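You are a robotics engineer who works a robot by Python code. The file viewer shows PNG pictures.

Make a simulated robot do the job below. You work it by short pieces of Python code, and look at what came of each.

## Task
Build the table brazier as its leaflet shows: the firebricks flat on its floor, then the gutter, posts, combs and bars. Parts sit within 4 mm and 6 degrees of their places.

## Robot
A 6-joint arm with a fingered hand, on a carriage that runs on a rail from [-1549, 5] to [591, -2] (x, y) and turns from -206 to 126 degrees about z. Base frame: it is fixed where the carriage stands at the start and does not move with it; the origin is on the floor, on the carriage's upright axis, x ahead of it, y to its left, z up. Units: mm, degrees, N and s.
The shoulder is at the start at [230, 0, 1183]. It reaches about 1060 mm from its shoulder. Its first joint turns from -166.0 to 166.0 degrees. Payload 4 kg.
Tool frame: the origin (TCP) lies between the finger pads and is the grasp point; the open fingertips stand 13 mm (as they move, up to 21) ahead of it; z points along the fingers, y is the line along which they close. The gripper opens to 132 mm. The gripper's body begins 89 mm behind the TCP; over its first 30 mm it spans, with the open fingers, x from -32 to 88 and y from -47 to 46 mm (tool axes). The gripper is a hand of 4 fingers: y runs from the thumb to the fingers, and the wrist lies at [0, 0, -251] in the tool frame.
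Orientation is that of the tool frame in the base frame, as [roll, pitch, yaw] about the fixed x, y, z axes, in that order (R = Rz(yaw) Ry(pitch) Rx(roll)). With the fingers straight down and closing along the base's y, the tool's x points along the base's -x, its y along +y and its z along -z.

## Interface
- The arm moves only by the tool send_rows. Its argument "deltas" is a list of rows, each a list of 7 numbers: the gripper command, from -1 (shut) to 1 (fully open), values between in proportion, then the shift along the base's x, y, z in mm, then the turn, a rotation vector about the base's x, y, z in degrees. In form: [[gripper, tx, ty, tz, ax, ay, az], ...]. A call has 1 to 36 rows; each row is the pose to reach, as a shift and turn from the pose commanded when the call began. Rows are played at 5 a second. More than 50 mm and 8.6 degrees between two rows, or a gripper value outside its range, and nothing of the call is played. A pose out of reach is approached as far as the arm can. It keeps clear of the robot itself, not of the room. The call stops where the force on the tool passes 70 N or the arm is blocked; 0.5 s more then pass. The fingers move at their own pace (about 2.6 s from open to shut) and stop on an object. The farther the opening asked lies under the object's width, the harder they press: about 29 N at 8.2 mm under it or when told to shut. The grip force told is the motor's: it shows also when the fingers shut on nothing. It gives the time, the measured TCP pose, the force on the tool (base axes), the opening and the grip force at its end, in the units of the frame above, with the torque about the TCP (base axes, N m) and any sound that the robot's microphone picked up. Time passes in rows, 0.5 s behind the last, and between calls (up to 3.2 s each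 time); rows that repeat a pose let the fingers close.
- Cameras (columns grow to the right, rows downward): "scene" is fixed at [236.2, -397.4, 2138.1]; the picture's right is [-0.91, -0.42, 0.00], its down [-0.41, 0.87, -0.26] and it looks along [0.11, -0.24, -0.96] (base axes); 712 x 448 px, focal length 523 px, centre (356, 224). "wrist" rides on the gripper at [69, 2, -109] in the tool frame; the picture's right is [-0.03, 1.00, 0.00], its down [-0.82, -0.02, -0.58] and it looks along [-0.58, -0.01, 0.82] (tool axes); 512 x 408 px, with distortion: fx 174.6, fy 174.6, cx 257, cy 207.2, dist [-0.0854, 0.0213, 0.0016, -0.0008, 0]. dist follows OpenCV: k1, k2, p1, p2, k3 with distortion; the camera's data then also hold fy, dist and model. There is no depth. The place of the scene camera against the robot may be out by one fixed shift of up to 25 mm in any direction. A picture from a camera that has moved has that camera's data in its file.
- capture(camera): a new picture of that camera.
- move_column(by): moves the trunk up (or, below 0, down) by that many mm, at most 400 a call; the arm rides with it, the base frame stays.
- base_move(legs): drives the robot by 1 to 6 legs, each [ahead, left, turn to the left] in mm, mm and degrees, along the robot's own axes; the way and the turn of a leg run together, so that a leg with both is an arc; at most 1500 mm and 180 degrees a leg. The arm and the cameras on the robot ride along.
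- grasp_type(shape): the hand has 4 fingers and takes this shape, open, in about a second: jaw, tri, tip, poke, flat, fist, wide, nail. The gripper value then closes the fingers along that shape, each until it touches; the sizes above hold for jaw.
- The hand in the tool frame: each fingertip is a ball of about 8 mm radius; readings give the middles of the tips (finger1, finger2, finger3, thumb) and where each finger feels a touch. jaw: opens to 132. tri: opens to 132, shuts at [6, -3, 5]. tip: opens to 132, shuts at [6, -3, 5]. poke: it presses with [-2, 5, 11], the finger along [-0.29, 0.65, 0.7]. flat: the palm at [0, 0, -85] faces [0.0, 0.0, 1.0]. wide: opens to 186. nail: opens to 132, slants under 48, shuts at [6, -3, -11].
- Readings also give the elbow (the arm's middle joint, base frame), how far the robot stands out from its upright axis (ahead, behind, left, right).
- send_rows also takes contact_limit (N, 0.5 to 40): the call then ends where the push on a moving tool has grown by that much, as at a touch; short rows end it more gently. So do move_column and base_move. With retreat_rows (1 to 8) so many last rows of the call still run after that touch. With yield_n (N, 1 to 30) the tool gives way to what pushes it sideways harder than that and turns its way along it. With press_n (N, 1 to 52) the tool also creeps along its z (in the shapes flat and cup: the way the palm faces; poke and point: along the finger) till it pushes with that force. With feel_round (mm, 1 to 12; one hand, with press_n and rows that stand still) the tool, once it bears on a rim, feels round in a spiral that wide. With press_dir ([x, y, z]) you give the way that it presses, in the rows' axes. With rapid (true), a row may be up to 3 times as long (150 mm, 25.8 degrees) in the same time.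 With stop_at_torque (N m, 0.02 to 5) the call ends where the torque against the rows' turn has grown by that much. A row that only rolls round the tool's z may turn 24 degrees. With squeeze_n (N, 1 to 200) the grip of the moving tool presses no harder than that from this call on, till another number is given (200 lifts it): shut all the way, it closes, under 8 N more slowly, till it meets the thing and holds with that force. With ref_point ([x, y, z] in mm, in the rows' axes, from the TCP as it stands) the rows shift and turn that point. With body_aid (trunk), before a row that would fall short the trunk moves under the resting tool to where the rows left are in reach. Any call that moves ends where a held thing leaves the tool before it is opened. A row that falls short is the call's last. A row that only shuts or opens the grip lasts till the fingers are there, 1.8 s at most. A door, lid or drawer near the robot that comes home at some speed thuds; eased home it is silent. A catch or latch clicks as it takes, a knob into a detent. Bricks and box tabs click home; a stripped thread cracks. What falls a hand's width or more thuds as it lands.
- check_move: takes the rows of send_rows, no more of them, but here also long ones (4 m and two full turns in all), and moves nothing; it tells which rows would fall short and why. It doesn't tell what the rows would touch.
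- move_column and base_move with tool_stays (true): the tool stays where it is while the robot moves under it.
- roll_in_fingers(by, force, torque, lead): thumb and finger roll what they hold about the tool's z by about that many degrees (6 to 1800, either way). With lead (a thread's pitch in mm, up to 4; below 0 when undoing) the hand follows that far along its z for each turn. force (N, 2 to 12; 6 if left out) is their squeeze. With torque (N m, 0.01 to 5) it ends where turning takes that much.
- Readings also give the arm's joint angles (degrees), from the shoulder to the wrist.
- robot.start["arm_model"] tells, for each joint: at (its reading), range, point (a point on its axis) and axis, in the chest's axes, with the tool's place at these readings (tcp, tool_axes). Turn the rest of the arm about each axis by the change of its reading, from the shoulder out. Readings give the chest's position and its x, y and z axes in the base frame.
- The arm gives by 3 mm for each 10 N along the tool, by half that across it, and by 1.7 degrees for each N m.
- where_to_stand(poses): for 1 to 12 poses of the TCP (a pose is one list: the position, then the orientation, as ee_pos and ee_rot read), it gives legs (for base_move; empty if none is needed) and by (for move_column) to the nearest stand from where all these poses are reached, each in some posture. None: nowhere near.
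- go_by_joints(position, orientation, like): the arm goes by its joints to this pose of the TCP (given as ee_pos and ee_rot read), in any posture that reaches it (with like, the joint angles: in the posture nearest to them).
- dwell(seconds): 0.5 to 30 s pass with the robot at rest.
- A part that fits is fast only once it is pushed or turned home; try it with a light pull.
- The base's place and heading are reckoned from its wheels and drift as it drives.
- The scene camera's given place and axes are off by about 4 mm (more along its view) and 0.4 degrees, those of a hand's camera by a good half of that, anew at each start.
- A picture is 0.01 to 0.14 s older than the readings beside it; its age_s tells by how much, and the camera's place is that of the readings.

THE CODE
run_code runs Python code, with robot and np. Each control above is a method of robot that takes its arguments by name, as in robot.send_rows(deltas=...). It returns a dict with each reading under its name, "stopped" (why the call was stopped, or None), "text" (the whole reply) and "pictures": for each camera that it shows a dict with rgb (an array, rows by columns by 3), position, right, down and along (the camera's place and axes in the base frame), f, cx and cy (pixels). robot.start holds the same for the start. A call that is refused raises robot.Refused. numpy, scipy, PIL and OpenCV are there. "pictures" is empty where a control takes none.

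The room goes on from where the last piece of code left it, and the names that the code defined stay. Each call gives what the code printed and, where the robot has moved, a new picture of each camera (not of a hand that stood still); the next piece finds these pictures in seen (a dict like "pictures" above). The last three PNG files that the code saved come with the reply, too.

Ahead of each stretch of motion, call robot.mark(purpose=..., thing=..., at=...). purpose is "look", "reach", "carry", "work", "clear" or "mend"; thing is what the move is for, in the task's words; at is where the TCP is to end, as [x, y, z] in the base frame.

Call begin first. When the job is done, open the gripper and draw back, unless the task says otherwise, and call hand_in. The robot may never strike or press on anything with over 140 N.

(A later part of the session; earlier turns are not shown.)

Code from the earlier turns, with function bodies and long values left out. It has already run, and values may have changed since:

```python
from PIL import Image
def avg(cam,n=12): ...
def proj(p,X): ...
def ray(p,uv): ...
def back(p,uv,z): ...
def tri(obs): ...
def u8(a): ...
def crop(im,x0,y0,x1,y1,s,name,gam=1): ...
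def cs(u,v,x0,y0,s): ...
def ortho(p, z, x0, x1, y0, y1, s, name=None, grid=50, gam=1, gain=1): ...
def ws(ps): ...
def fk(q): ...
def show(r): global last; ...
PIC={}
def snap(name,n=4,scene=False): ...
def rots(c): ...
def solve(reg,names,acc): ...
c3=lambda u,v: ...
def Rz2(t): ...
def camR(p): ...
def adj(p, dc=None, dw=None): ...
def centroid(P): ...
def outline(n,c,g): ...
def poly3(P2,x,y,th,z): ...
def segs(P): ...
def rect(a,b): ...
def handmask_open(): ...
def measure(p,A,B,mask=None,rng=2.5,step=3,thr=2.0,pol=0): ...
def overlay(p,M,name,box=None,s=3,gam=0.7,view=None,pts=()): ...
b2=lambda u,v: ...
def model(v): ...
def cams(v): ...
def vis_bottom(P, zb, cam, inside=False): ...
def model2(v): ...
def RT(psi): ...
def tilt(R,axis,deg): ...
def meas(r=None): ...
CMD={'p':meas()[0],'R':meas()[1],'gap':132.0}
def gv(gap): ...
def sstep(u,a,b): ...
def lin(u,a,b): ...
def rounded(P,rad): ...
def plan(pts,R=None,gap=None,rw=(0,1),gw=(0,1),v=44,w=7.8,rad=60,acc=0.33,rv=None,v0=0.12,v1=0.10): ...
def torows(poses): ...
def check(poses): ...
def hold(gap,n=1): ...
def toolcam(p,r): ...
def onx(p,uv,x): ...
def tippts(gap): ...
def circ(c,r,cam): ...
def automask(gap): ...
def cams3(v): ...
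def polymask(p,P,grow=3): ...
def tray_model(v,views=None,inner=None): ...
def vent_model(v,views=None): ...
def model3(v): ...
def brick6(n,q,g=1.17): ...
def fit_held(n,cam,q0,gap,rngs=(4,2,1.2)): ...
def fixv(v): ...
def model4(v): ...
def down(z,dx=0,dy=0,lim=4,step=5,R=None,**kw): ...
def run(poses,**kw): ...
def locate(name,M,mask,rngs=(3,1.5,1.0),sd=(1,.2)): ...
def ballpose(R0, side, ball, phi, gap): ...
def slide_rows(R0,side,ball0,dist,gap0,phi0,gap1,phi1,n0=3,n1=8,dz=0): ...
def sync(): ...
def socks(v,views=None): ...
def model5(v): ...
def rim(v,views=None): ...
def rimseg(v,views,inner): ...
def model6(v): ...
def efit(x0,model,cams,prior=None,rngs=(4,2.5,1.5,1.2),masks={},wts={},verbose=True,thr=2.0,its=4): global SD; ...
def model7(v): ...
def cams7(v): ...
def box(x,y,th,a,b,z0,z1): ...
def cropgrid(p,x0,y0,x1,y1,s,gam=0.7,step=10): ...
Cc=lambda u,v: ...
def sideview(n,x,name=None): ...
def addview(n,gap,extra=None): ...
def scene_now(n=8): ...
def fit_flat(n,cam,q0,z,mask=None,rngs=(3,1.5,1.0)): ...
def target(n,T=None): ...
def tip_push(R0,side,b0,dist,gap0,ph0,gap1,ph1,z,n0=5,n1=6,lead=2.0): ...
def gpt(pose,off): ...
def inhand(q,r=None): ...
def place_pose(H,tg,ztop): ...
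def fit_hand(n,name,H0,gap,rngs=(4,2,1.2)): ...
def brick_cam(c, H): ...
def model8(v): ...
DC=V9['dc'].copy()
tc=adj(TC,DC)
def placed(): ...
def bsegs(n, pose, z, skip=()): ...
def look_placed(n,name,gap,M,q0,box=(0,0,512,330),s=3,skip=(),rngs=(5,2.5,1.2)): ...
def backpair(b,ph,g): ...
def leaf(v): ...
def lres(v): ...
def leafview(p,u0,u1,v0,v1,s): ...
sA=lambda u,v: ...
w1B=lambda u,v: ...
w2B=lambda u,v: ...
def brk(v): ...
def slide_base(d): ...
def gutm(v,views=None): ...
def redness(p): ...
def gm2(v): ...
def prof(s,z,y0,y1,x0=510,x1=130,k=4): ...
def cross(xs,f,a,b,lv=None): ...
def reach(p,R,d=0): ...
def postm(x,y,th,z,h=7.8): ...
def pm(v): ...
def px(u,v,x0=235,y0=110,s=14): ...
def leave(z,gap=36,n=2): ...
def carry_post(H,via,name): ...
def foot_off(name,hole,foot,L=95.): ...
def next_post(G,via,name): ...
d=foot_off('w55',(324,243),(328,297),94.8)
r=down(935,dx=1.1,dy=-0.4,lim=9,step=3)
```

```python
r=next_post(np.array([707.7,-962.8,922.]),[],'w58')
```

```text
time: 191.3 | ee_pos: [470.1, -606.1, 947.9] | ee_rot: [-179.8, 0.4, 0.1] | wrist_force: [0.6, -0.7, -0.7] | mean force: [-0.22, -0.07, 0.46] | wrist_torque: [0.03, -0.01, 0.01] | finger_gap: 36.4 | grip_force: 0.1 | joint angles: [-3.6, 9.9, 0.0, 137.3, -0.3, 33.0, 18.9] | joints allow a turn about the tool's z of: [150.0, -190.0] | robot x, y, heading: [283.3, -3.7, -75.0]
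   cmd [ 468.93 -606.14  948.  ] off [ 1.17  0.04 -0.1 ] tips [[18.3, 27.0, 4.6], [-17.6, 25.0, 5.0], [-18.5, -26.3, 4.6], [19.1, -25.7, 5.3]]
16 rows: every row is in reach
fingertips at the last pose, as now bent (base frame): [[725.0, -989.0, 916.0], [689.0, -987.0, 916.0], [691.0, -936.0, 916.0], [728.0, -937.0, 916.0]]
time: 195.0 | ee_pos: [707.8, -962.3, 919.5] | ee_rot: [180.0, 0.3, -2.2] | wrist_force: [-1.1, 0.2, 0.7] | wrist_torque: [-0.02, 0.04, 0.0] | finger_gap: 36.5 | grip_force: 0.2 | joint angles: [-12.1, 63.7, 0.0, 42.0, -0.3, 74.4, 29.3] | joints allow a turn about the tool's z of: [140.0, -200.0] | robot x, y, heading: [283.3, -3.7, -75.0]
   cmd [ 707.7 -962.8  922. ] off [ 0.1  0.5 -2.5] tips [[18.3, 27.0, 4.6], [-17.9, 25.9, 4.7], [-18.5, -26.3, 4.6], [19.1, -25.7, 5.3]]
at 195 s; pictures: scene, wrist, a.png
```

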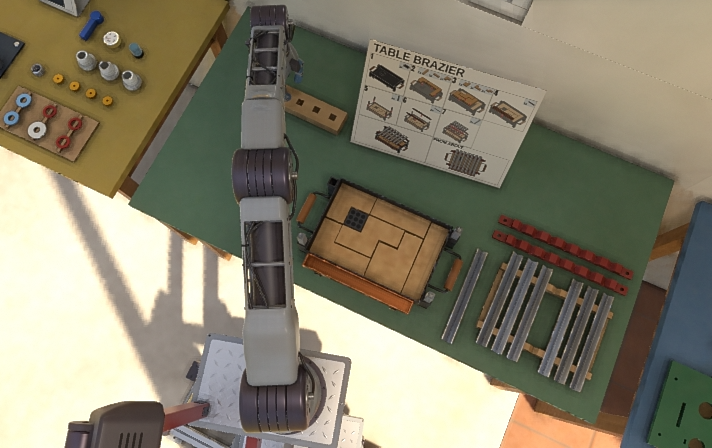

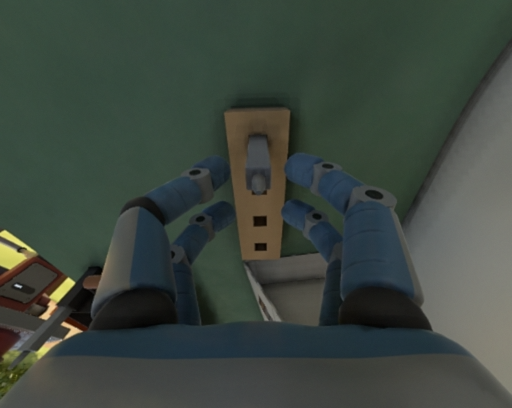

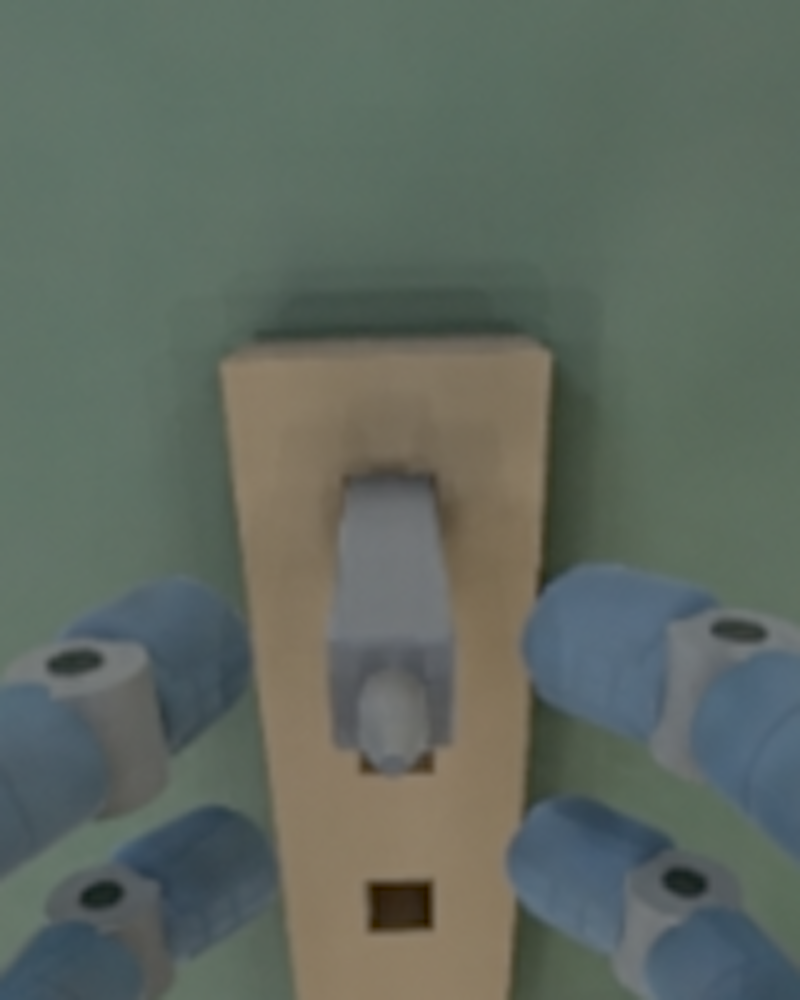

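```python
r=run(hold(6,2),squeeze_n=16)
snap('w59',3); zg=r['ee_pos'][2]
if r['grip_force']>12:
    p0=CMD['p']; H=np.array([467.8,-776.0,1008.])
    r=carry_post(H,[p0+[-55,45,105],np.r_[H[:2]+[42,-32],1025]],'w60')
```

```text
time: 196.3 | ee_pos: [707.9, -962.3, 919.2] | ee_rot: [180.0, 0.5, -2.1] | wrist_force: [-0.1, 0.0, 0.1] | mean force: [0.09, 0.06, 0.05] | wrist_torque: [-0.01, 0.01, -0.01] | finger_gap: 11.5 | grip_force: 15.7 | touch: [[18.0, 7.8, 5.6], -, -, [19.1, -8.2, 5.1]] | joint angles: [-12.1, 63.7, 0.0, 42.0, -0.3, 74.4, 29.3] | joints allow a turn about the tool's z of: [140.0, -200.0] | robot x, y, heading: [283.3, -3.7, -75.0]
   cmd [ 707.7 -962.8  922. ] off [ 0.2  0.5 -2.8] tips [[17.6, 13.1, 5.3], [-18.2, 4.9, 1.6], [-17.1, -6.1, 2.3], [19.7, -12.5, 5.4]]
15 rows: every row is in reach
fingertips at the last pose, as now bent (base frame): [[486.0, -789.0, 1002.0], [450.0, -781.0, 1005.0], [450.0, -770.0, 1005.0], [487.0, -763.0, 1002.0]]
time: 199.8 | ee_pos: [468.1, -775.7, 1007.9] | ee_rot: [-179.9, 0.1, -0.1] | wrist_force: [-0.8, -0.2, -1.5] | wrist_torque: [0.01, 0.0, -0.01] | finger_gap: 11.4 | grip_force: 16.2 | touch: [[18.6, 8.0, 5.0], -, -, [18.9, -7.8, 4.8]] | joint angles: [2.7, 21.7, 0.0, 107.0, 0.0, 51.5, 12.5] | joints allow a turn about the tool's z of: [160.0, -180.0] | robot x, y, heading: [283.3, -3.7, -75.0]
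   cmd [ 467.8 -776.  1008. ] off [ 0.3  0.3 -0.1] tips [[17.6, 13.1, 5.3], [-18.2, 4.9, 1.6], [-17.1, -6.1, 2.3], [19.7, -12.5, 5.4]]
at 200 s; pictures: scene, wrist, a.png
```

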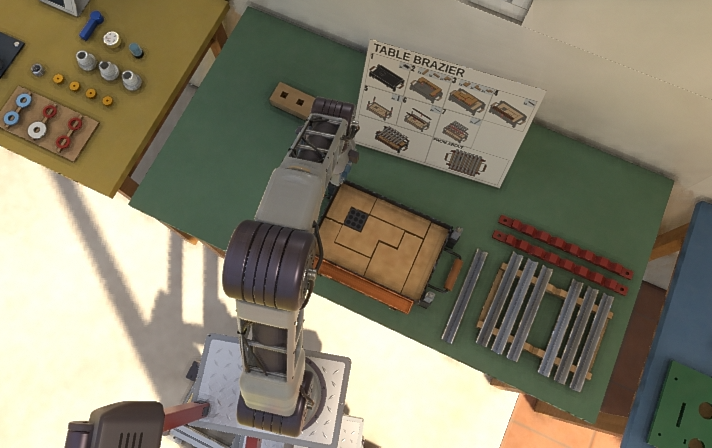

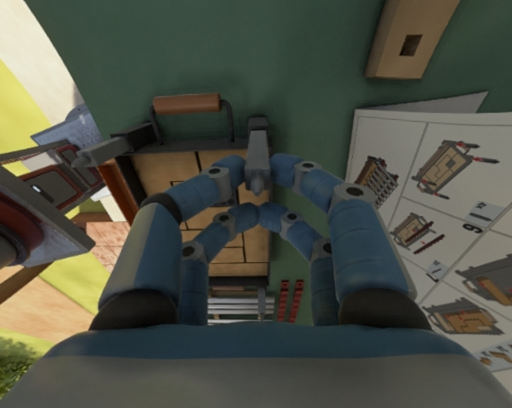

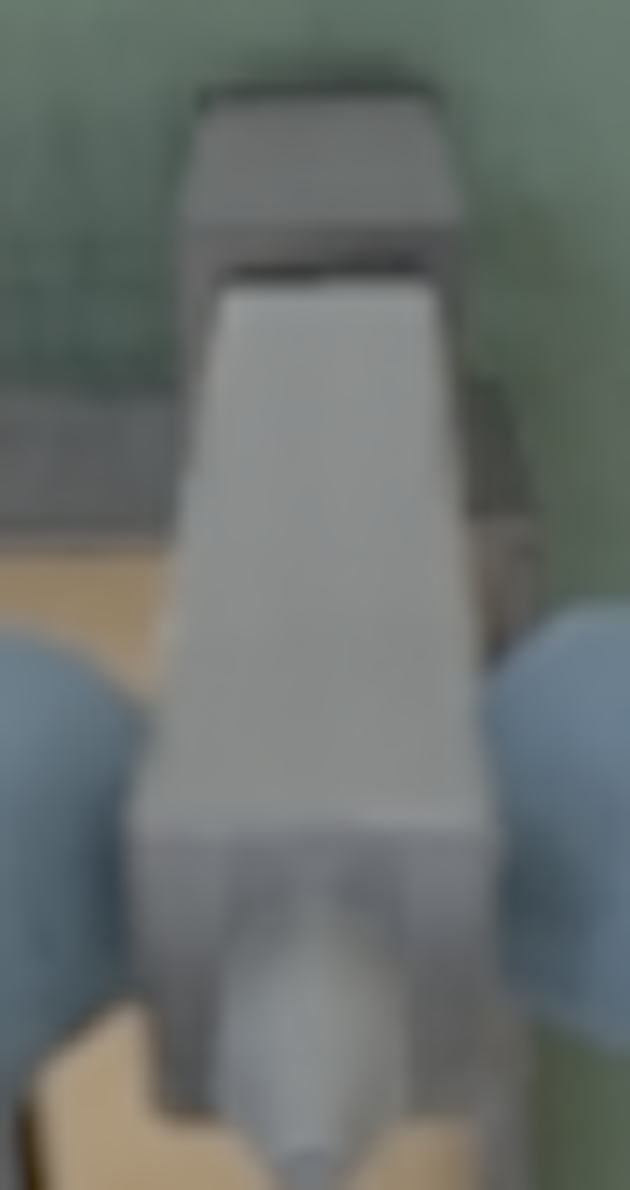

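```python
d=foot_off('w60',(322,266),(331,283),92.0)
r=down(935,dx=d[0]+0.4,dy=d[1],lim=8,step=4)
snap('w61',4,True)
A=overlay(adj(PIC['w61'],DC),[],'a.png',box=(215,110,300,200),s=10,gam=0.5)
```

```text
TCP [ 468.1 -775.8 1007.4] hole [ 493.4 -776.8  897.3] foot [ 495.5 -777.6  915.4] move [-2.63  0.76]
time: 204.0 | ee_pos: [466.5, -774.9, 945.7] | ee_rot: [-179.9, 0.0, -0.1] | wrist_force: [0.6, 0.3, 2.0] | wrist_torque: [-0.03, -0.02, 0.01] | finger_gap: 12.1 | grip_force: 16.1 | touch: [[18.3, 8.8, 5.4], -, -, [19.2, -6.7, 4.1]] | joint angles: [2.9, 26.7, 0.0, 110.3, 0.1, 43.2, 12.2] | joints allow a turn about the tool's z of: [160.0, -180.0] | robot x, y, heading: [283.3, -3.7, -75.0] | stopped in row 19: the force on the tool changed by as much as was asked; the commanded pose now lies on the row's line, as far along as the tool got
   cmd [ 465.57 -775.24  946.  ] gap 6.0
at 204 s; pictures: scene, wrist, a.png
```

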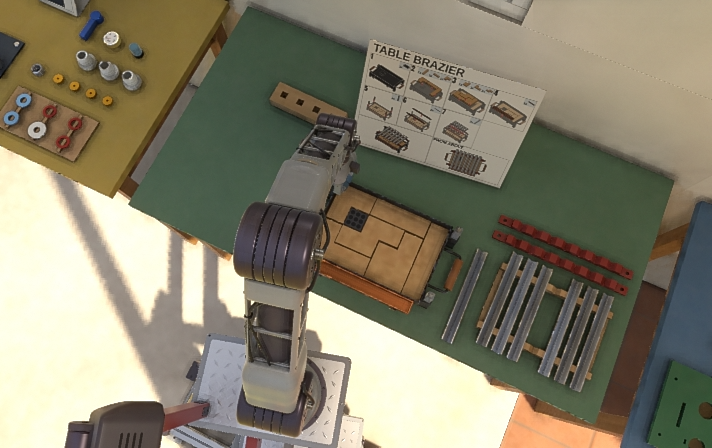

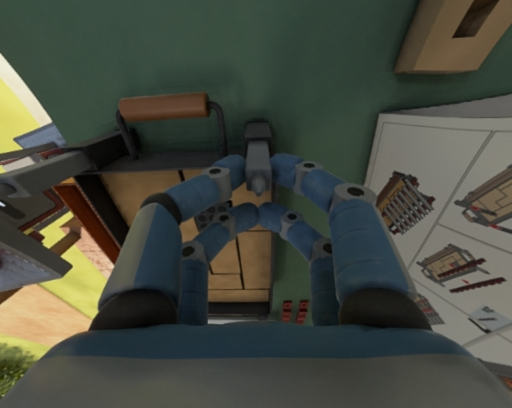

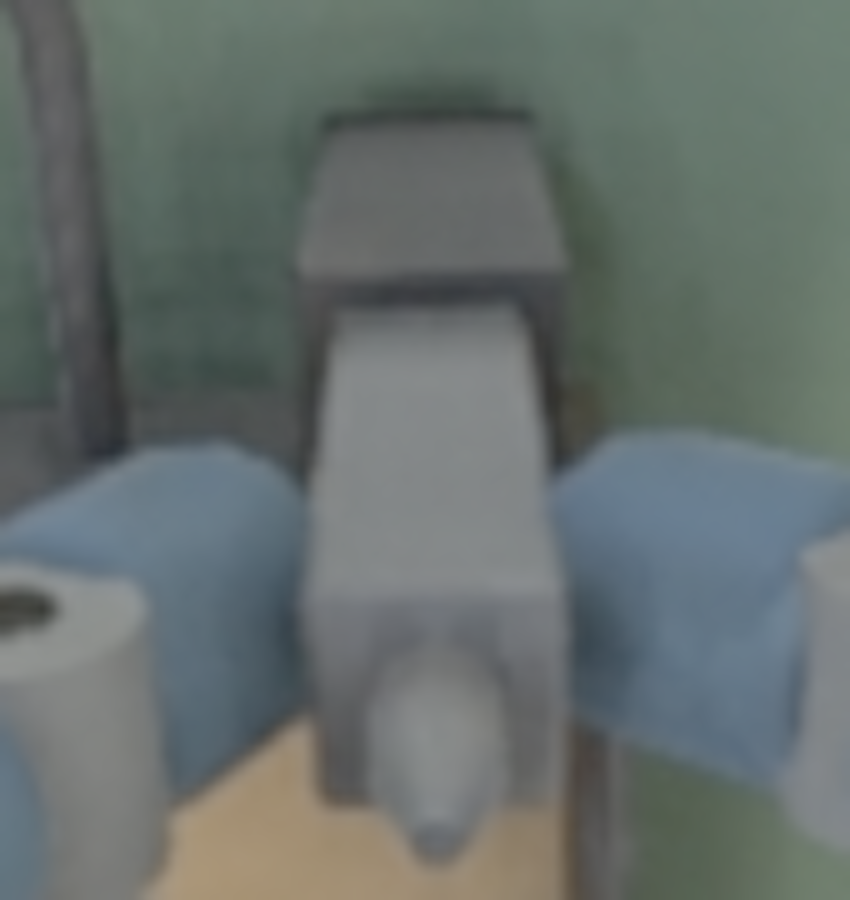

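```python
ims=[]
c36=adj(PIC['w36'],DC); c37=adj(PIC['w37'],DC); c38=adj(PIC['w38'],DC)
crop(PIC['w36']['rgb'],200,40,360,300,4,'a.png',0.6)
A=overlay(c37,[],None,box=(0,0,220,300),s=3.5,gam=0.55); B=overlay(c38,[],None,box=(0,0,220,300),s=3.5,gam=0.55)
Image.fromarray(np.hstack([A,B])).save('b.png')
im,_=ortho(c36,827,-310,70,-915,-820,4,None,grid=10,gam=0.6)
im2,_=ortho(c36,836,-310,70,-915,-820,4,None,grid=10,gam=0.6)
Image.fromarray(np.vstack([im,im2])).save('c.png')
```

```text
at 204 s; pictures: a.png, b.png, c.png
```

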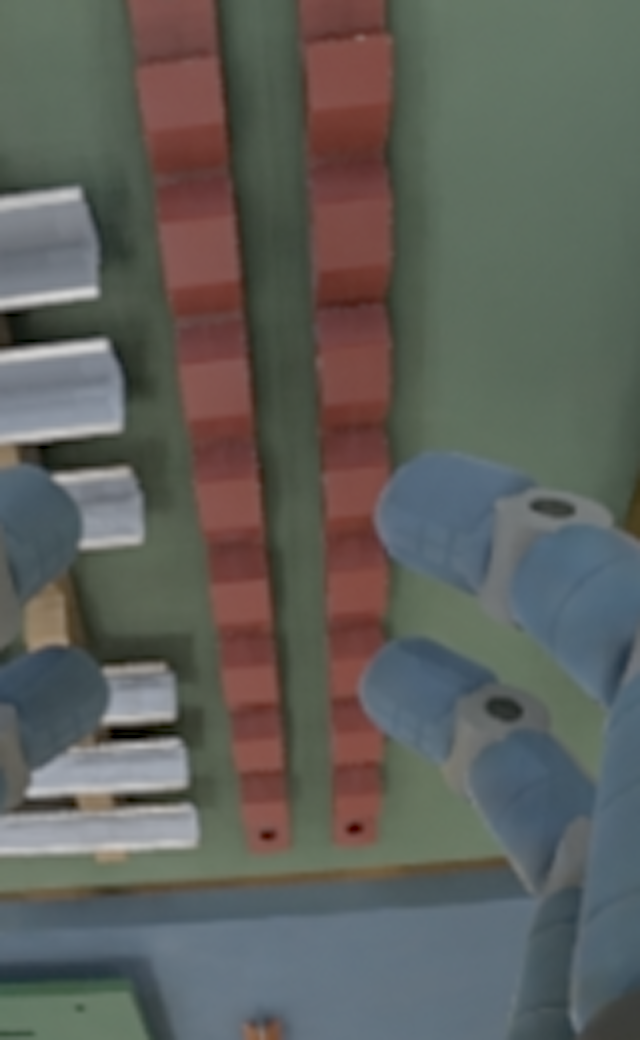

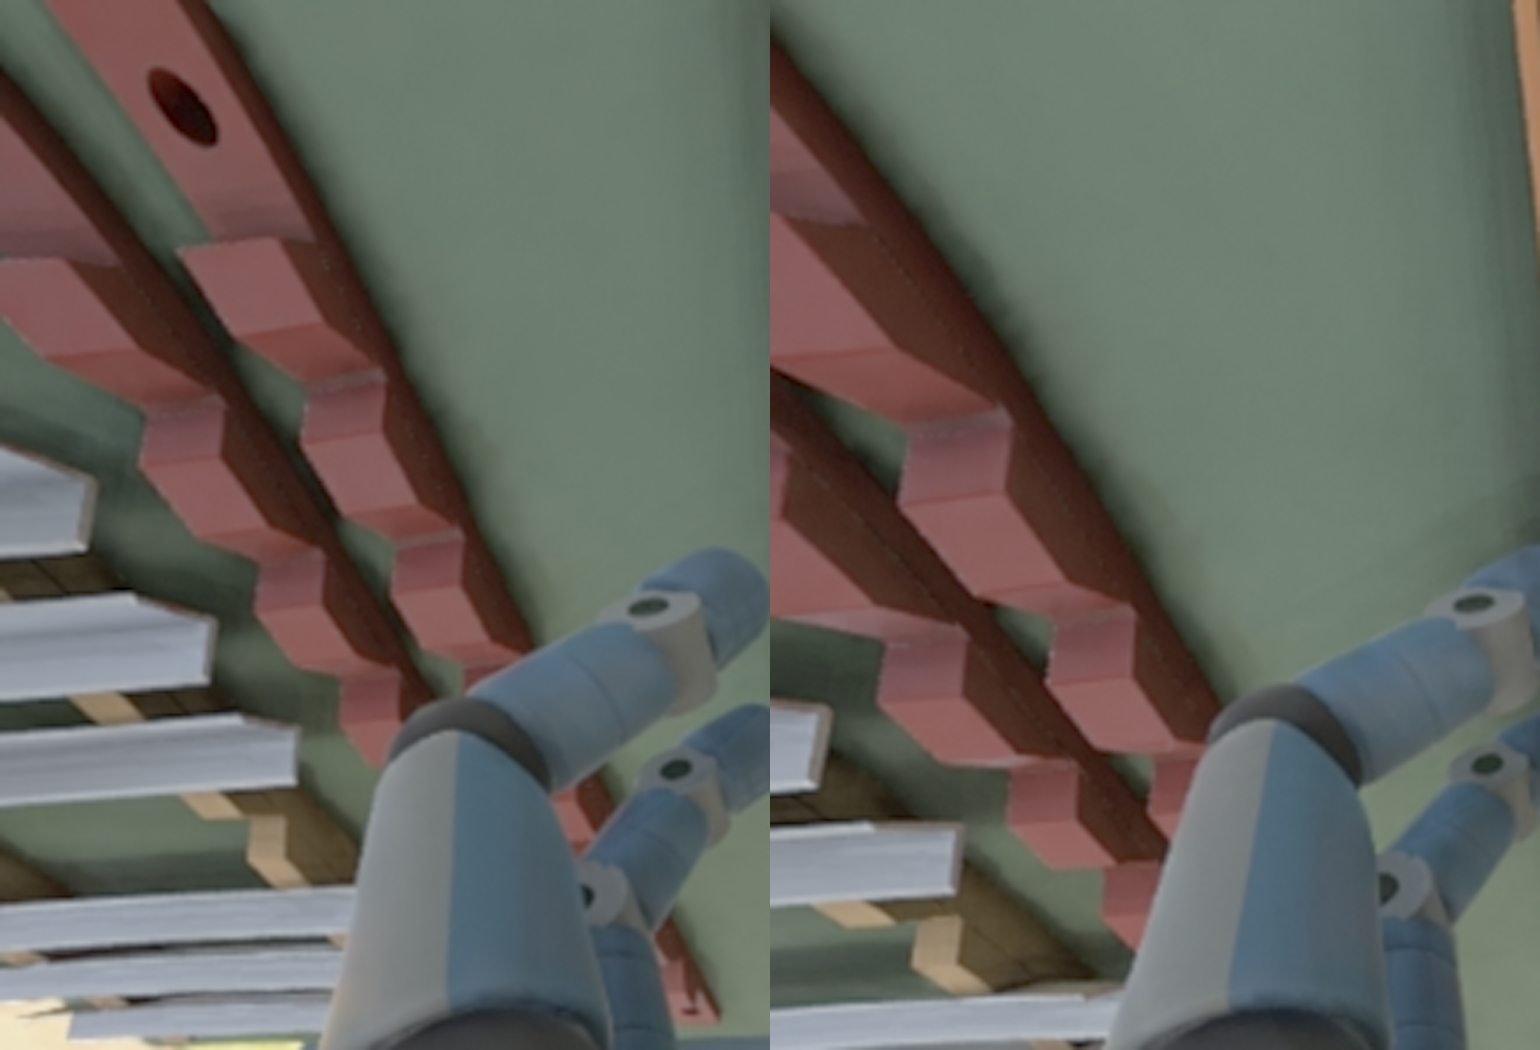

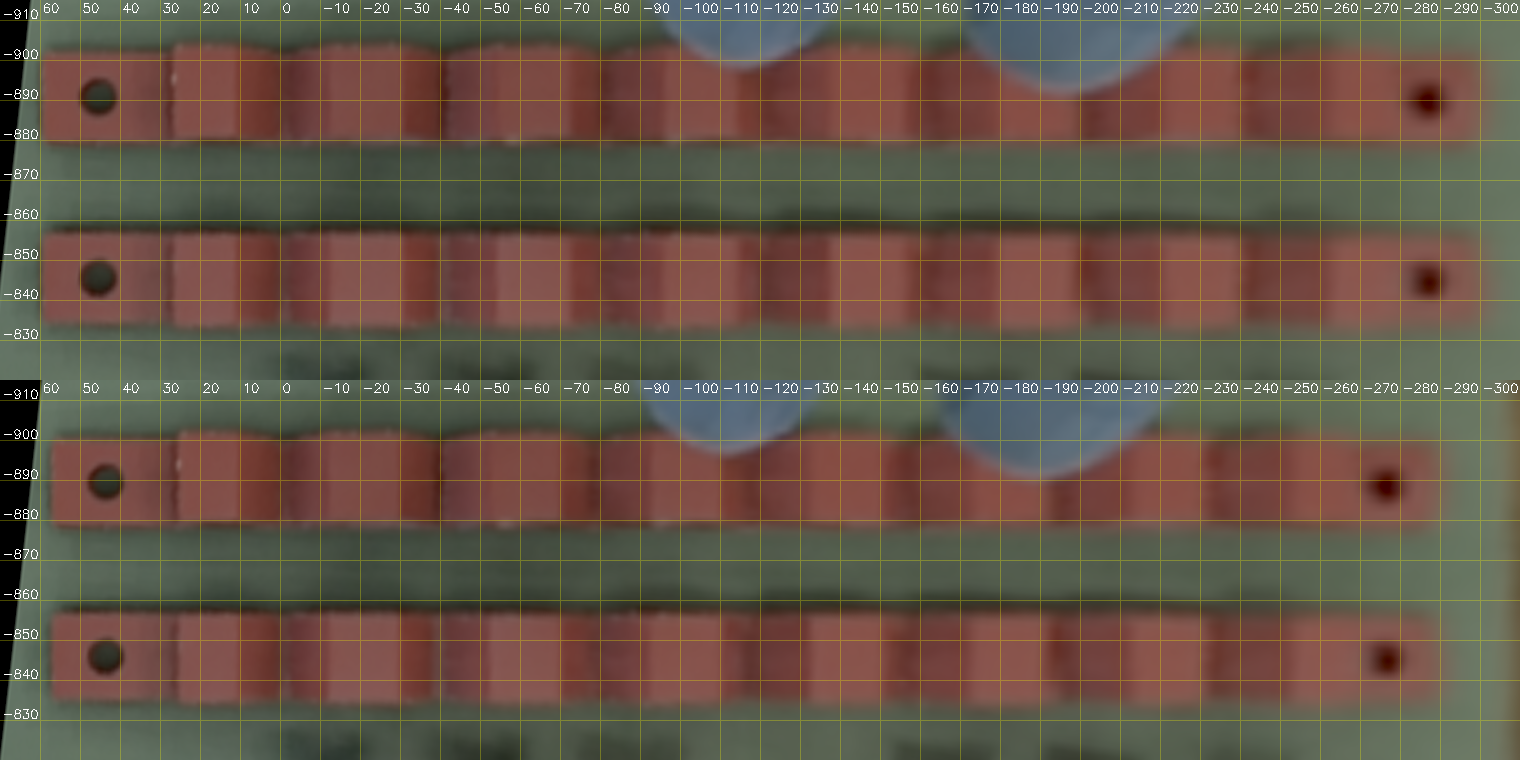

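```python
def A36(u,v): return px(u,v,200,40,4)
def A37(u,v): return px(u,v,0,0,3.5)
def A38(u,v): return px(u-770,v,0,0,3.5)
for n,o in {'b2 near':[(c36,A36(110,339)),(c37,A37(137,592))],'b2 far':[(c36,A36(122,433)),(c37,A37(212,684)),(c38,A38(822,790))],
 'b2 keel':[(c37,A37(218,620)),(c38,A38(832,707))],
 'b3 near':[(c36,A36(134,466)),(c37,A37(242,713)),(c38,A38(872,822))],'b3 far':[(c36,A36(142,545)),(c37,A37(297,783)),(c38,A38(960,893))],'b3 keel':[(c37,A37(300,728)),(c38,A38(964,823))],
 'b1 far':[(c36,A36(98,296)),(c37,A37(88,552))]}.items():
    X,e=tri(o); print(n,np.round(X,1),e)
# DIP joints
ims=[]
for n in ['w42','w37','w43','w39','w45']:
    ims.append(overlay(PIC[n],[],None,box=(100,140,420,220),s=4,gam=0.6))
Image.fromarray(np.vstack(ims)).save('a.png')
s=scene_now(12)
im,_=ortho(s,858,-300,100,-920,-520,3.4,'b.png',grid=20,gam=0.8)
```

```text
b2 near [ -40.2 -816.1  846.5] [array([0., 0.]), array([-0., -0.])]
b2 far [ -68.9 -814.3  846.8] [array([0.1, 0.3]), array([ 0.2, -0.2]), array([-0.6, -0.1])]
b2 keel [ -55.1 -811.6  831.5] [array([-0.1, -0.1]), array([0.1, 0.1])]
b3 near [ -79.8 -816.2  847. ] [array([-0.,  0.]), array([0.4, 0.1]), array([-0.6, -0.1])]
b3 far [-108.4 -813.5  846.5] [array([-0.1, -0. ]), array([ 0.6, -0. ]), array([-0.7,  0.1])]
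b3 keel [ -97.6 -806.1  829. ] [array([0., 0.]), array([-0., -0.])]
b1 far [ -28.3 -815.2  847.6] [array([0.1, 0.4]), array([-0.5, -0.5])]
at 204 s; pictures: a.png, b.png
```

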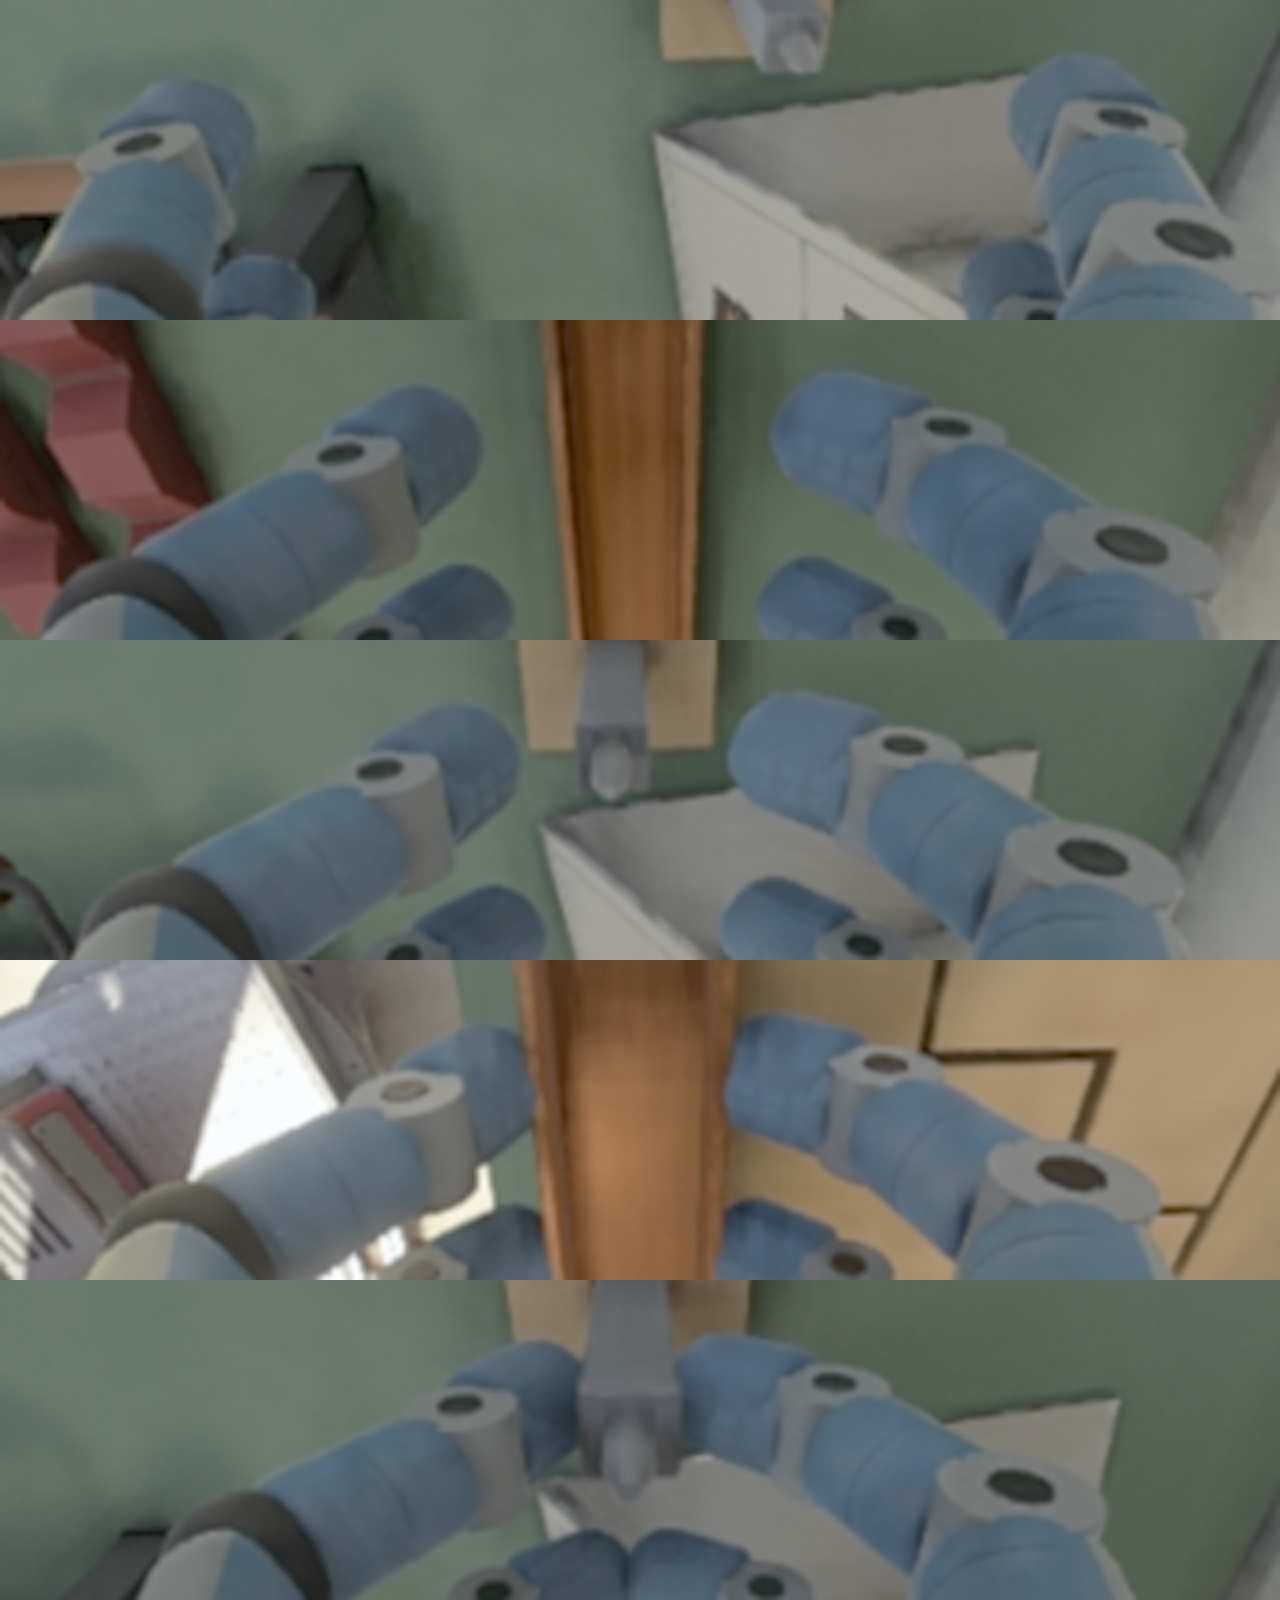

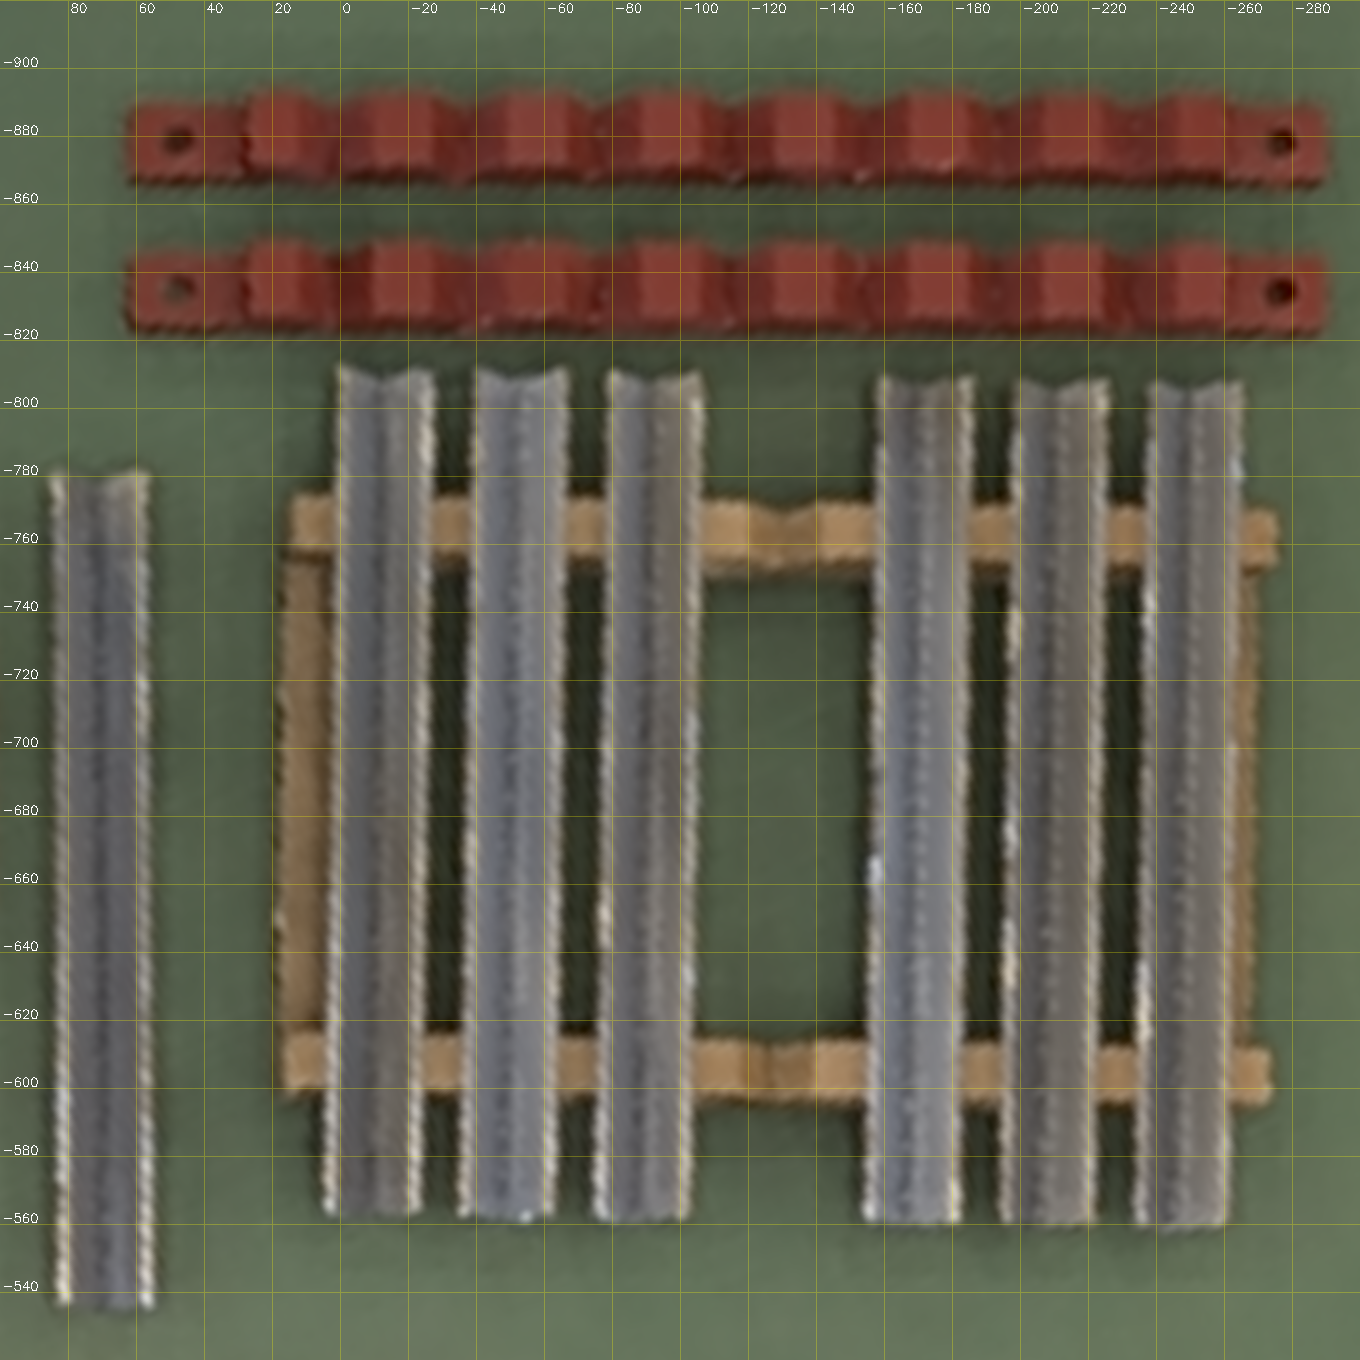

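```python
def onx(uv,x):
    d=ray(tc,uv); t=(x-tc['position'][0])/d[0]; return np.round(tc['position']+d*t,1)
D={74:[(1122,118),(1194,240),(138,143)],32:[(948,108),(1131,225),(340,134)],25:[(904,105),(1093,217),(379,129)],21.4:[(885,104),(1071,214),(404,130)],13:[(835,102),(1021,211),(460,125)]}
for x in (26,28,30):
    print('plane',x)
    for b,uvs in D.items():
        q=[onx(px(*uv,100,140,4),x+(1 if i==1 else 0)) for i,uv in enumerate(uvs)]
        print(b,'DIP',q[0][1:],'len',round(float(np.hypot(q[0][1]-b,q[0][2]-5)),1),'PIP',q[1][1:],'len',round(float(np.linalg.norm((q[1]-q[0])[1:])),1),'thumb DIP',q[2][1:],round(float(np.hypot(q[2][1]+b,q[2][2]-5)),1))
print(tc['position'])
s=scene_now(12)
A=overlay(c38,[],None,box=(0,190,70,300),s=10,gam=0.6); B=overlay(c37,[],None,box=(0,120,100,230),s=10,gam=0.6)
Image.fromarray(np.hstack([A,B])).save('a.png')
A=overlay(PIC['w47'],[],None,box=(190,170,400,320),s=5,gam=0.7);B=overlay(PIC['w52'],[],None,box=(95,170,305,320),s=5,gam=0.7)
Image.fromarray(np.vstack([A,B])).save('b.png')
```

```text
plane 26
74 DIP [ 72.7 -12.3] len 17.3 PIP [ 59.9 -46.3] len 36.3 thumb DIP [-72.  -13.5] 18.6
32 DIP [47.8 -8.5] len 20.8 PIP [ 54.7 -43.2] len 35.4 thumb DIP [-41.  -13.3] 20.4
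25 DIP [41.5 -7.3] len 20.6 PIP [ 51.4 -41.5] len 35.6 thumb DIP [-35.6 -12. ] 20.0
21.4 DIP [38.7 -6.8] len 20.9 PIP [ 49.2 -40.8] len 35.6 thumb DIP [-31.8 -12.7] 20.5
13 DIP [31.4 -5.9] len 21.4 PIP [ 43.8 -40.1] len 36.4 thumb DIP [-23.8 -11.6] 19.8
plane 28
74 DIP [ 69.2 -16.9] len 22.4 PIP [ 56.9 -49.3] len 34.7 thumb DIP [-68.3 -18.1] 23.8
32 DIP [ 45.5 -13.3] len 22.7 PIP [ 52.  -46.4] len 33.7 thumb DIP [-38.9 -17.9] 23.9
25 DIP [ 39.5 -12.2] len 22.5 PIP [ 48.8 -44.8] len 33.9 thumb DIP [-33.8 -16.7] 23.4
21.4 DIP [ 36.9 -11.7] len 22.8 PIP [ 46.7 -44.1] len 33.8 thumb DIP [-30.1 -17.3] 23.9
13 DIP [ 29.9 -10.8] len 23.1 PIP [ 41.6 -43.4] len 34.6 thumb DIP [-22.6 -16.3] 23.4
plane 30
74 DIP [ 65.6 -21.5] len 27.8 PIP [ 54.  -52.3] len 32.9 thumb DIP [-64.6 -22.7] 29.3
32 DIP [ 43.2 -18.2] len 25.8 PIP [ 49.3 -49.6] len 32.0 thumb DIP [-36.7 -22.5] 27.9
25 DIP [ 37.5 -17. ] len 25.3 PIP [ 46.3 -48. ] len 32.2 thumb DIP [-31.9 -21.3] 27.2
21.4 DIP [ 35.  -16.7] len 25.6 PIP [ 44.3 -47.4] len 32.1 thumb DIP [-28.4 -22. ] 27.9
13 DIP [ 28.4 -15.8] len 25.9 PIP [ 39.5 -46.7] len 32.8 thumb DIP [-21.3 -20.9] 27.2
[  65.93    1.72 -104.95]
at 204 s; pictures: a.png, b.png
```

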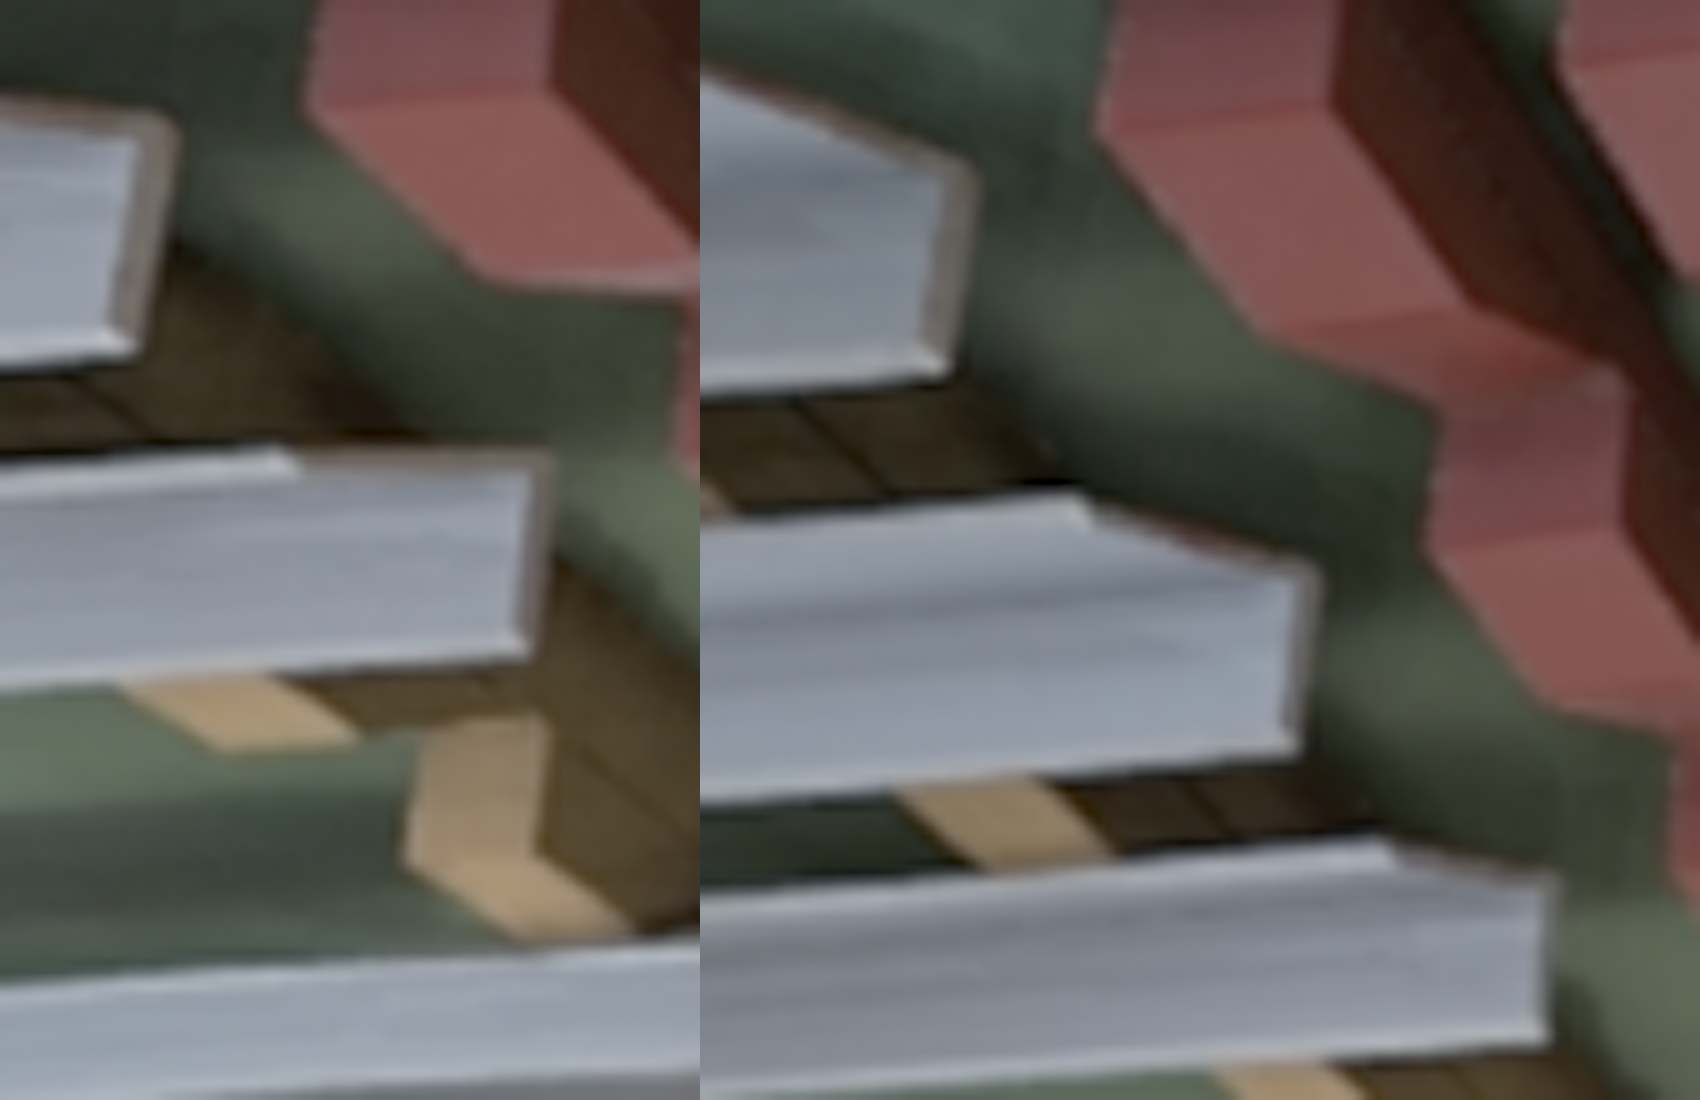

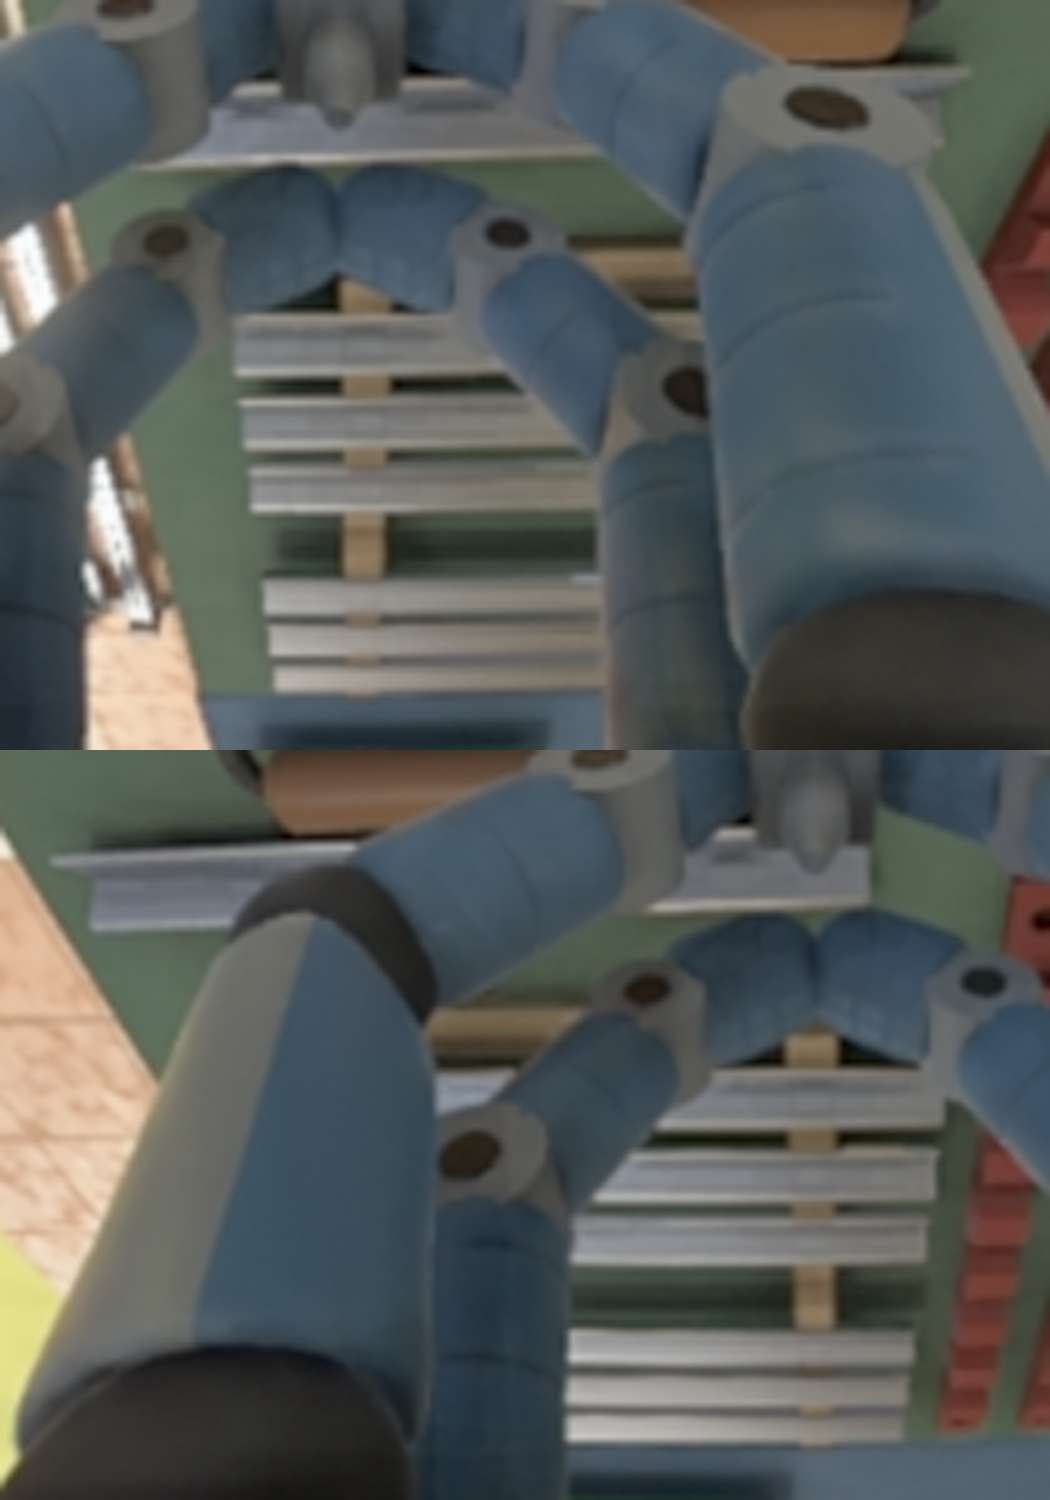

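```python
p=CMD['p'].copy()
robot.mark(purpose='clear',thing='post',at=[p[0],p[1],1000])
try:
    r=show(robot.grasp_type(shape='jaw')); CMD['gap']=132.
except robot.Refused as e:
    print('refused',e); r=run(hold(36,1))
print(r['fingertips'])
CMD['p']=sync()
H=np.array([-123.2,-921.6,872.])
robot.mark(purpose='reach',thing='comb',at=[H[0],H[1],839])
ps=plan([CMD['p']+[0,0,58],[120,-860,1005],np.r_[H[:2],950],H],R=RT(-0.15),gap=90,gw=(0.15,0.6),v=44,rad=55)
if 'every row' in check(ps) and r['finger_gap']>30: r=run(ps,squeeze_n=200)
snap('w62',6,True)
overlay(adj(PIC['w62'],DC),[],'a.png',box=(90,0,330,320),s=4,gam=0.6)
```

```text
time: 204.9 | ee_pos: [465.4, -776.6, 945.1] | ee_rot: [-179.8, 0.1, -0.2] | wrist_force: [0.4, 0.0, -0.5] | wrist_torque: [-0.02, 0.01, 0.03] | finger_gap: 122.1 | grip_force: 0.0 | joint angles: [2.9, 26.7, 0.0, 110.3, 0.0, 43.2, 12.3] | robot x, y, heading: [283.3, -3.7, -75.0]
[[17.4, 72.0, 5.6], [-18.1, 71.6, 6.5], [-17.6, -69.0, 6.4], [18.8, -72.0, 7.0]]
   sync [ 465.75 -774.47  945.  ] was [ 465.57 -775.24  946.  ]
20 rows: would fall short: row 17, 18, 19, 20 (row 17: the arm is stretched; short by 8.0 mm and 0.0 degrees; the last pose is in reach with the trunk moved by -50.0 mm; with body_aid the robot looks for a place from which the rows are in reach)
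fingertips at the last pose, as now bent (base frame): [[-105.0, -995.0, 865.0], [-141.0, -995.0, 866.0], [-142.0, -850.0, 866.0], [-105.0, -849.0, 866.0]]
at 205 s; pictures: scene, wrist, a.png
```

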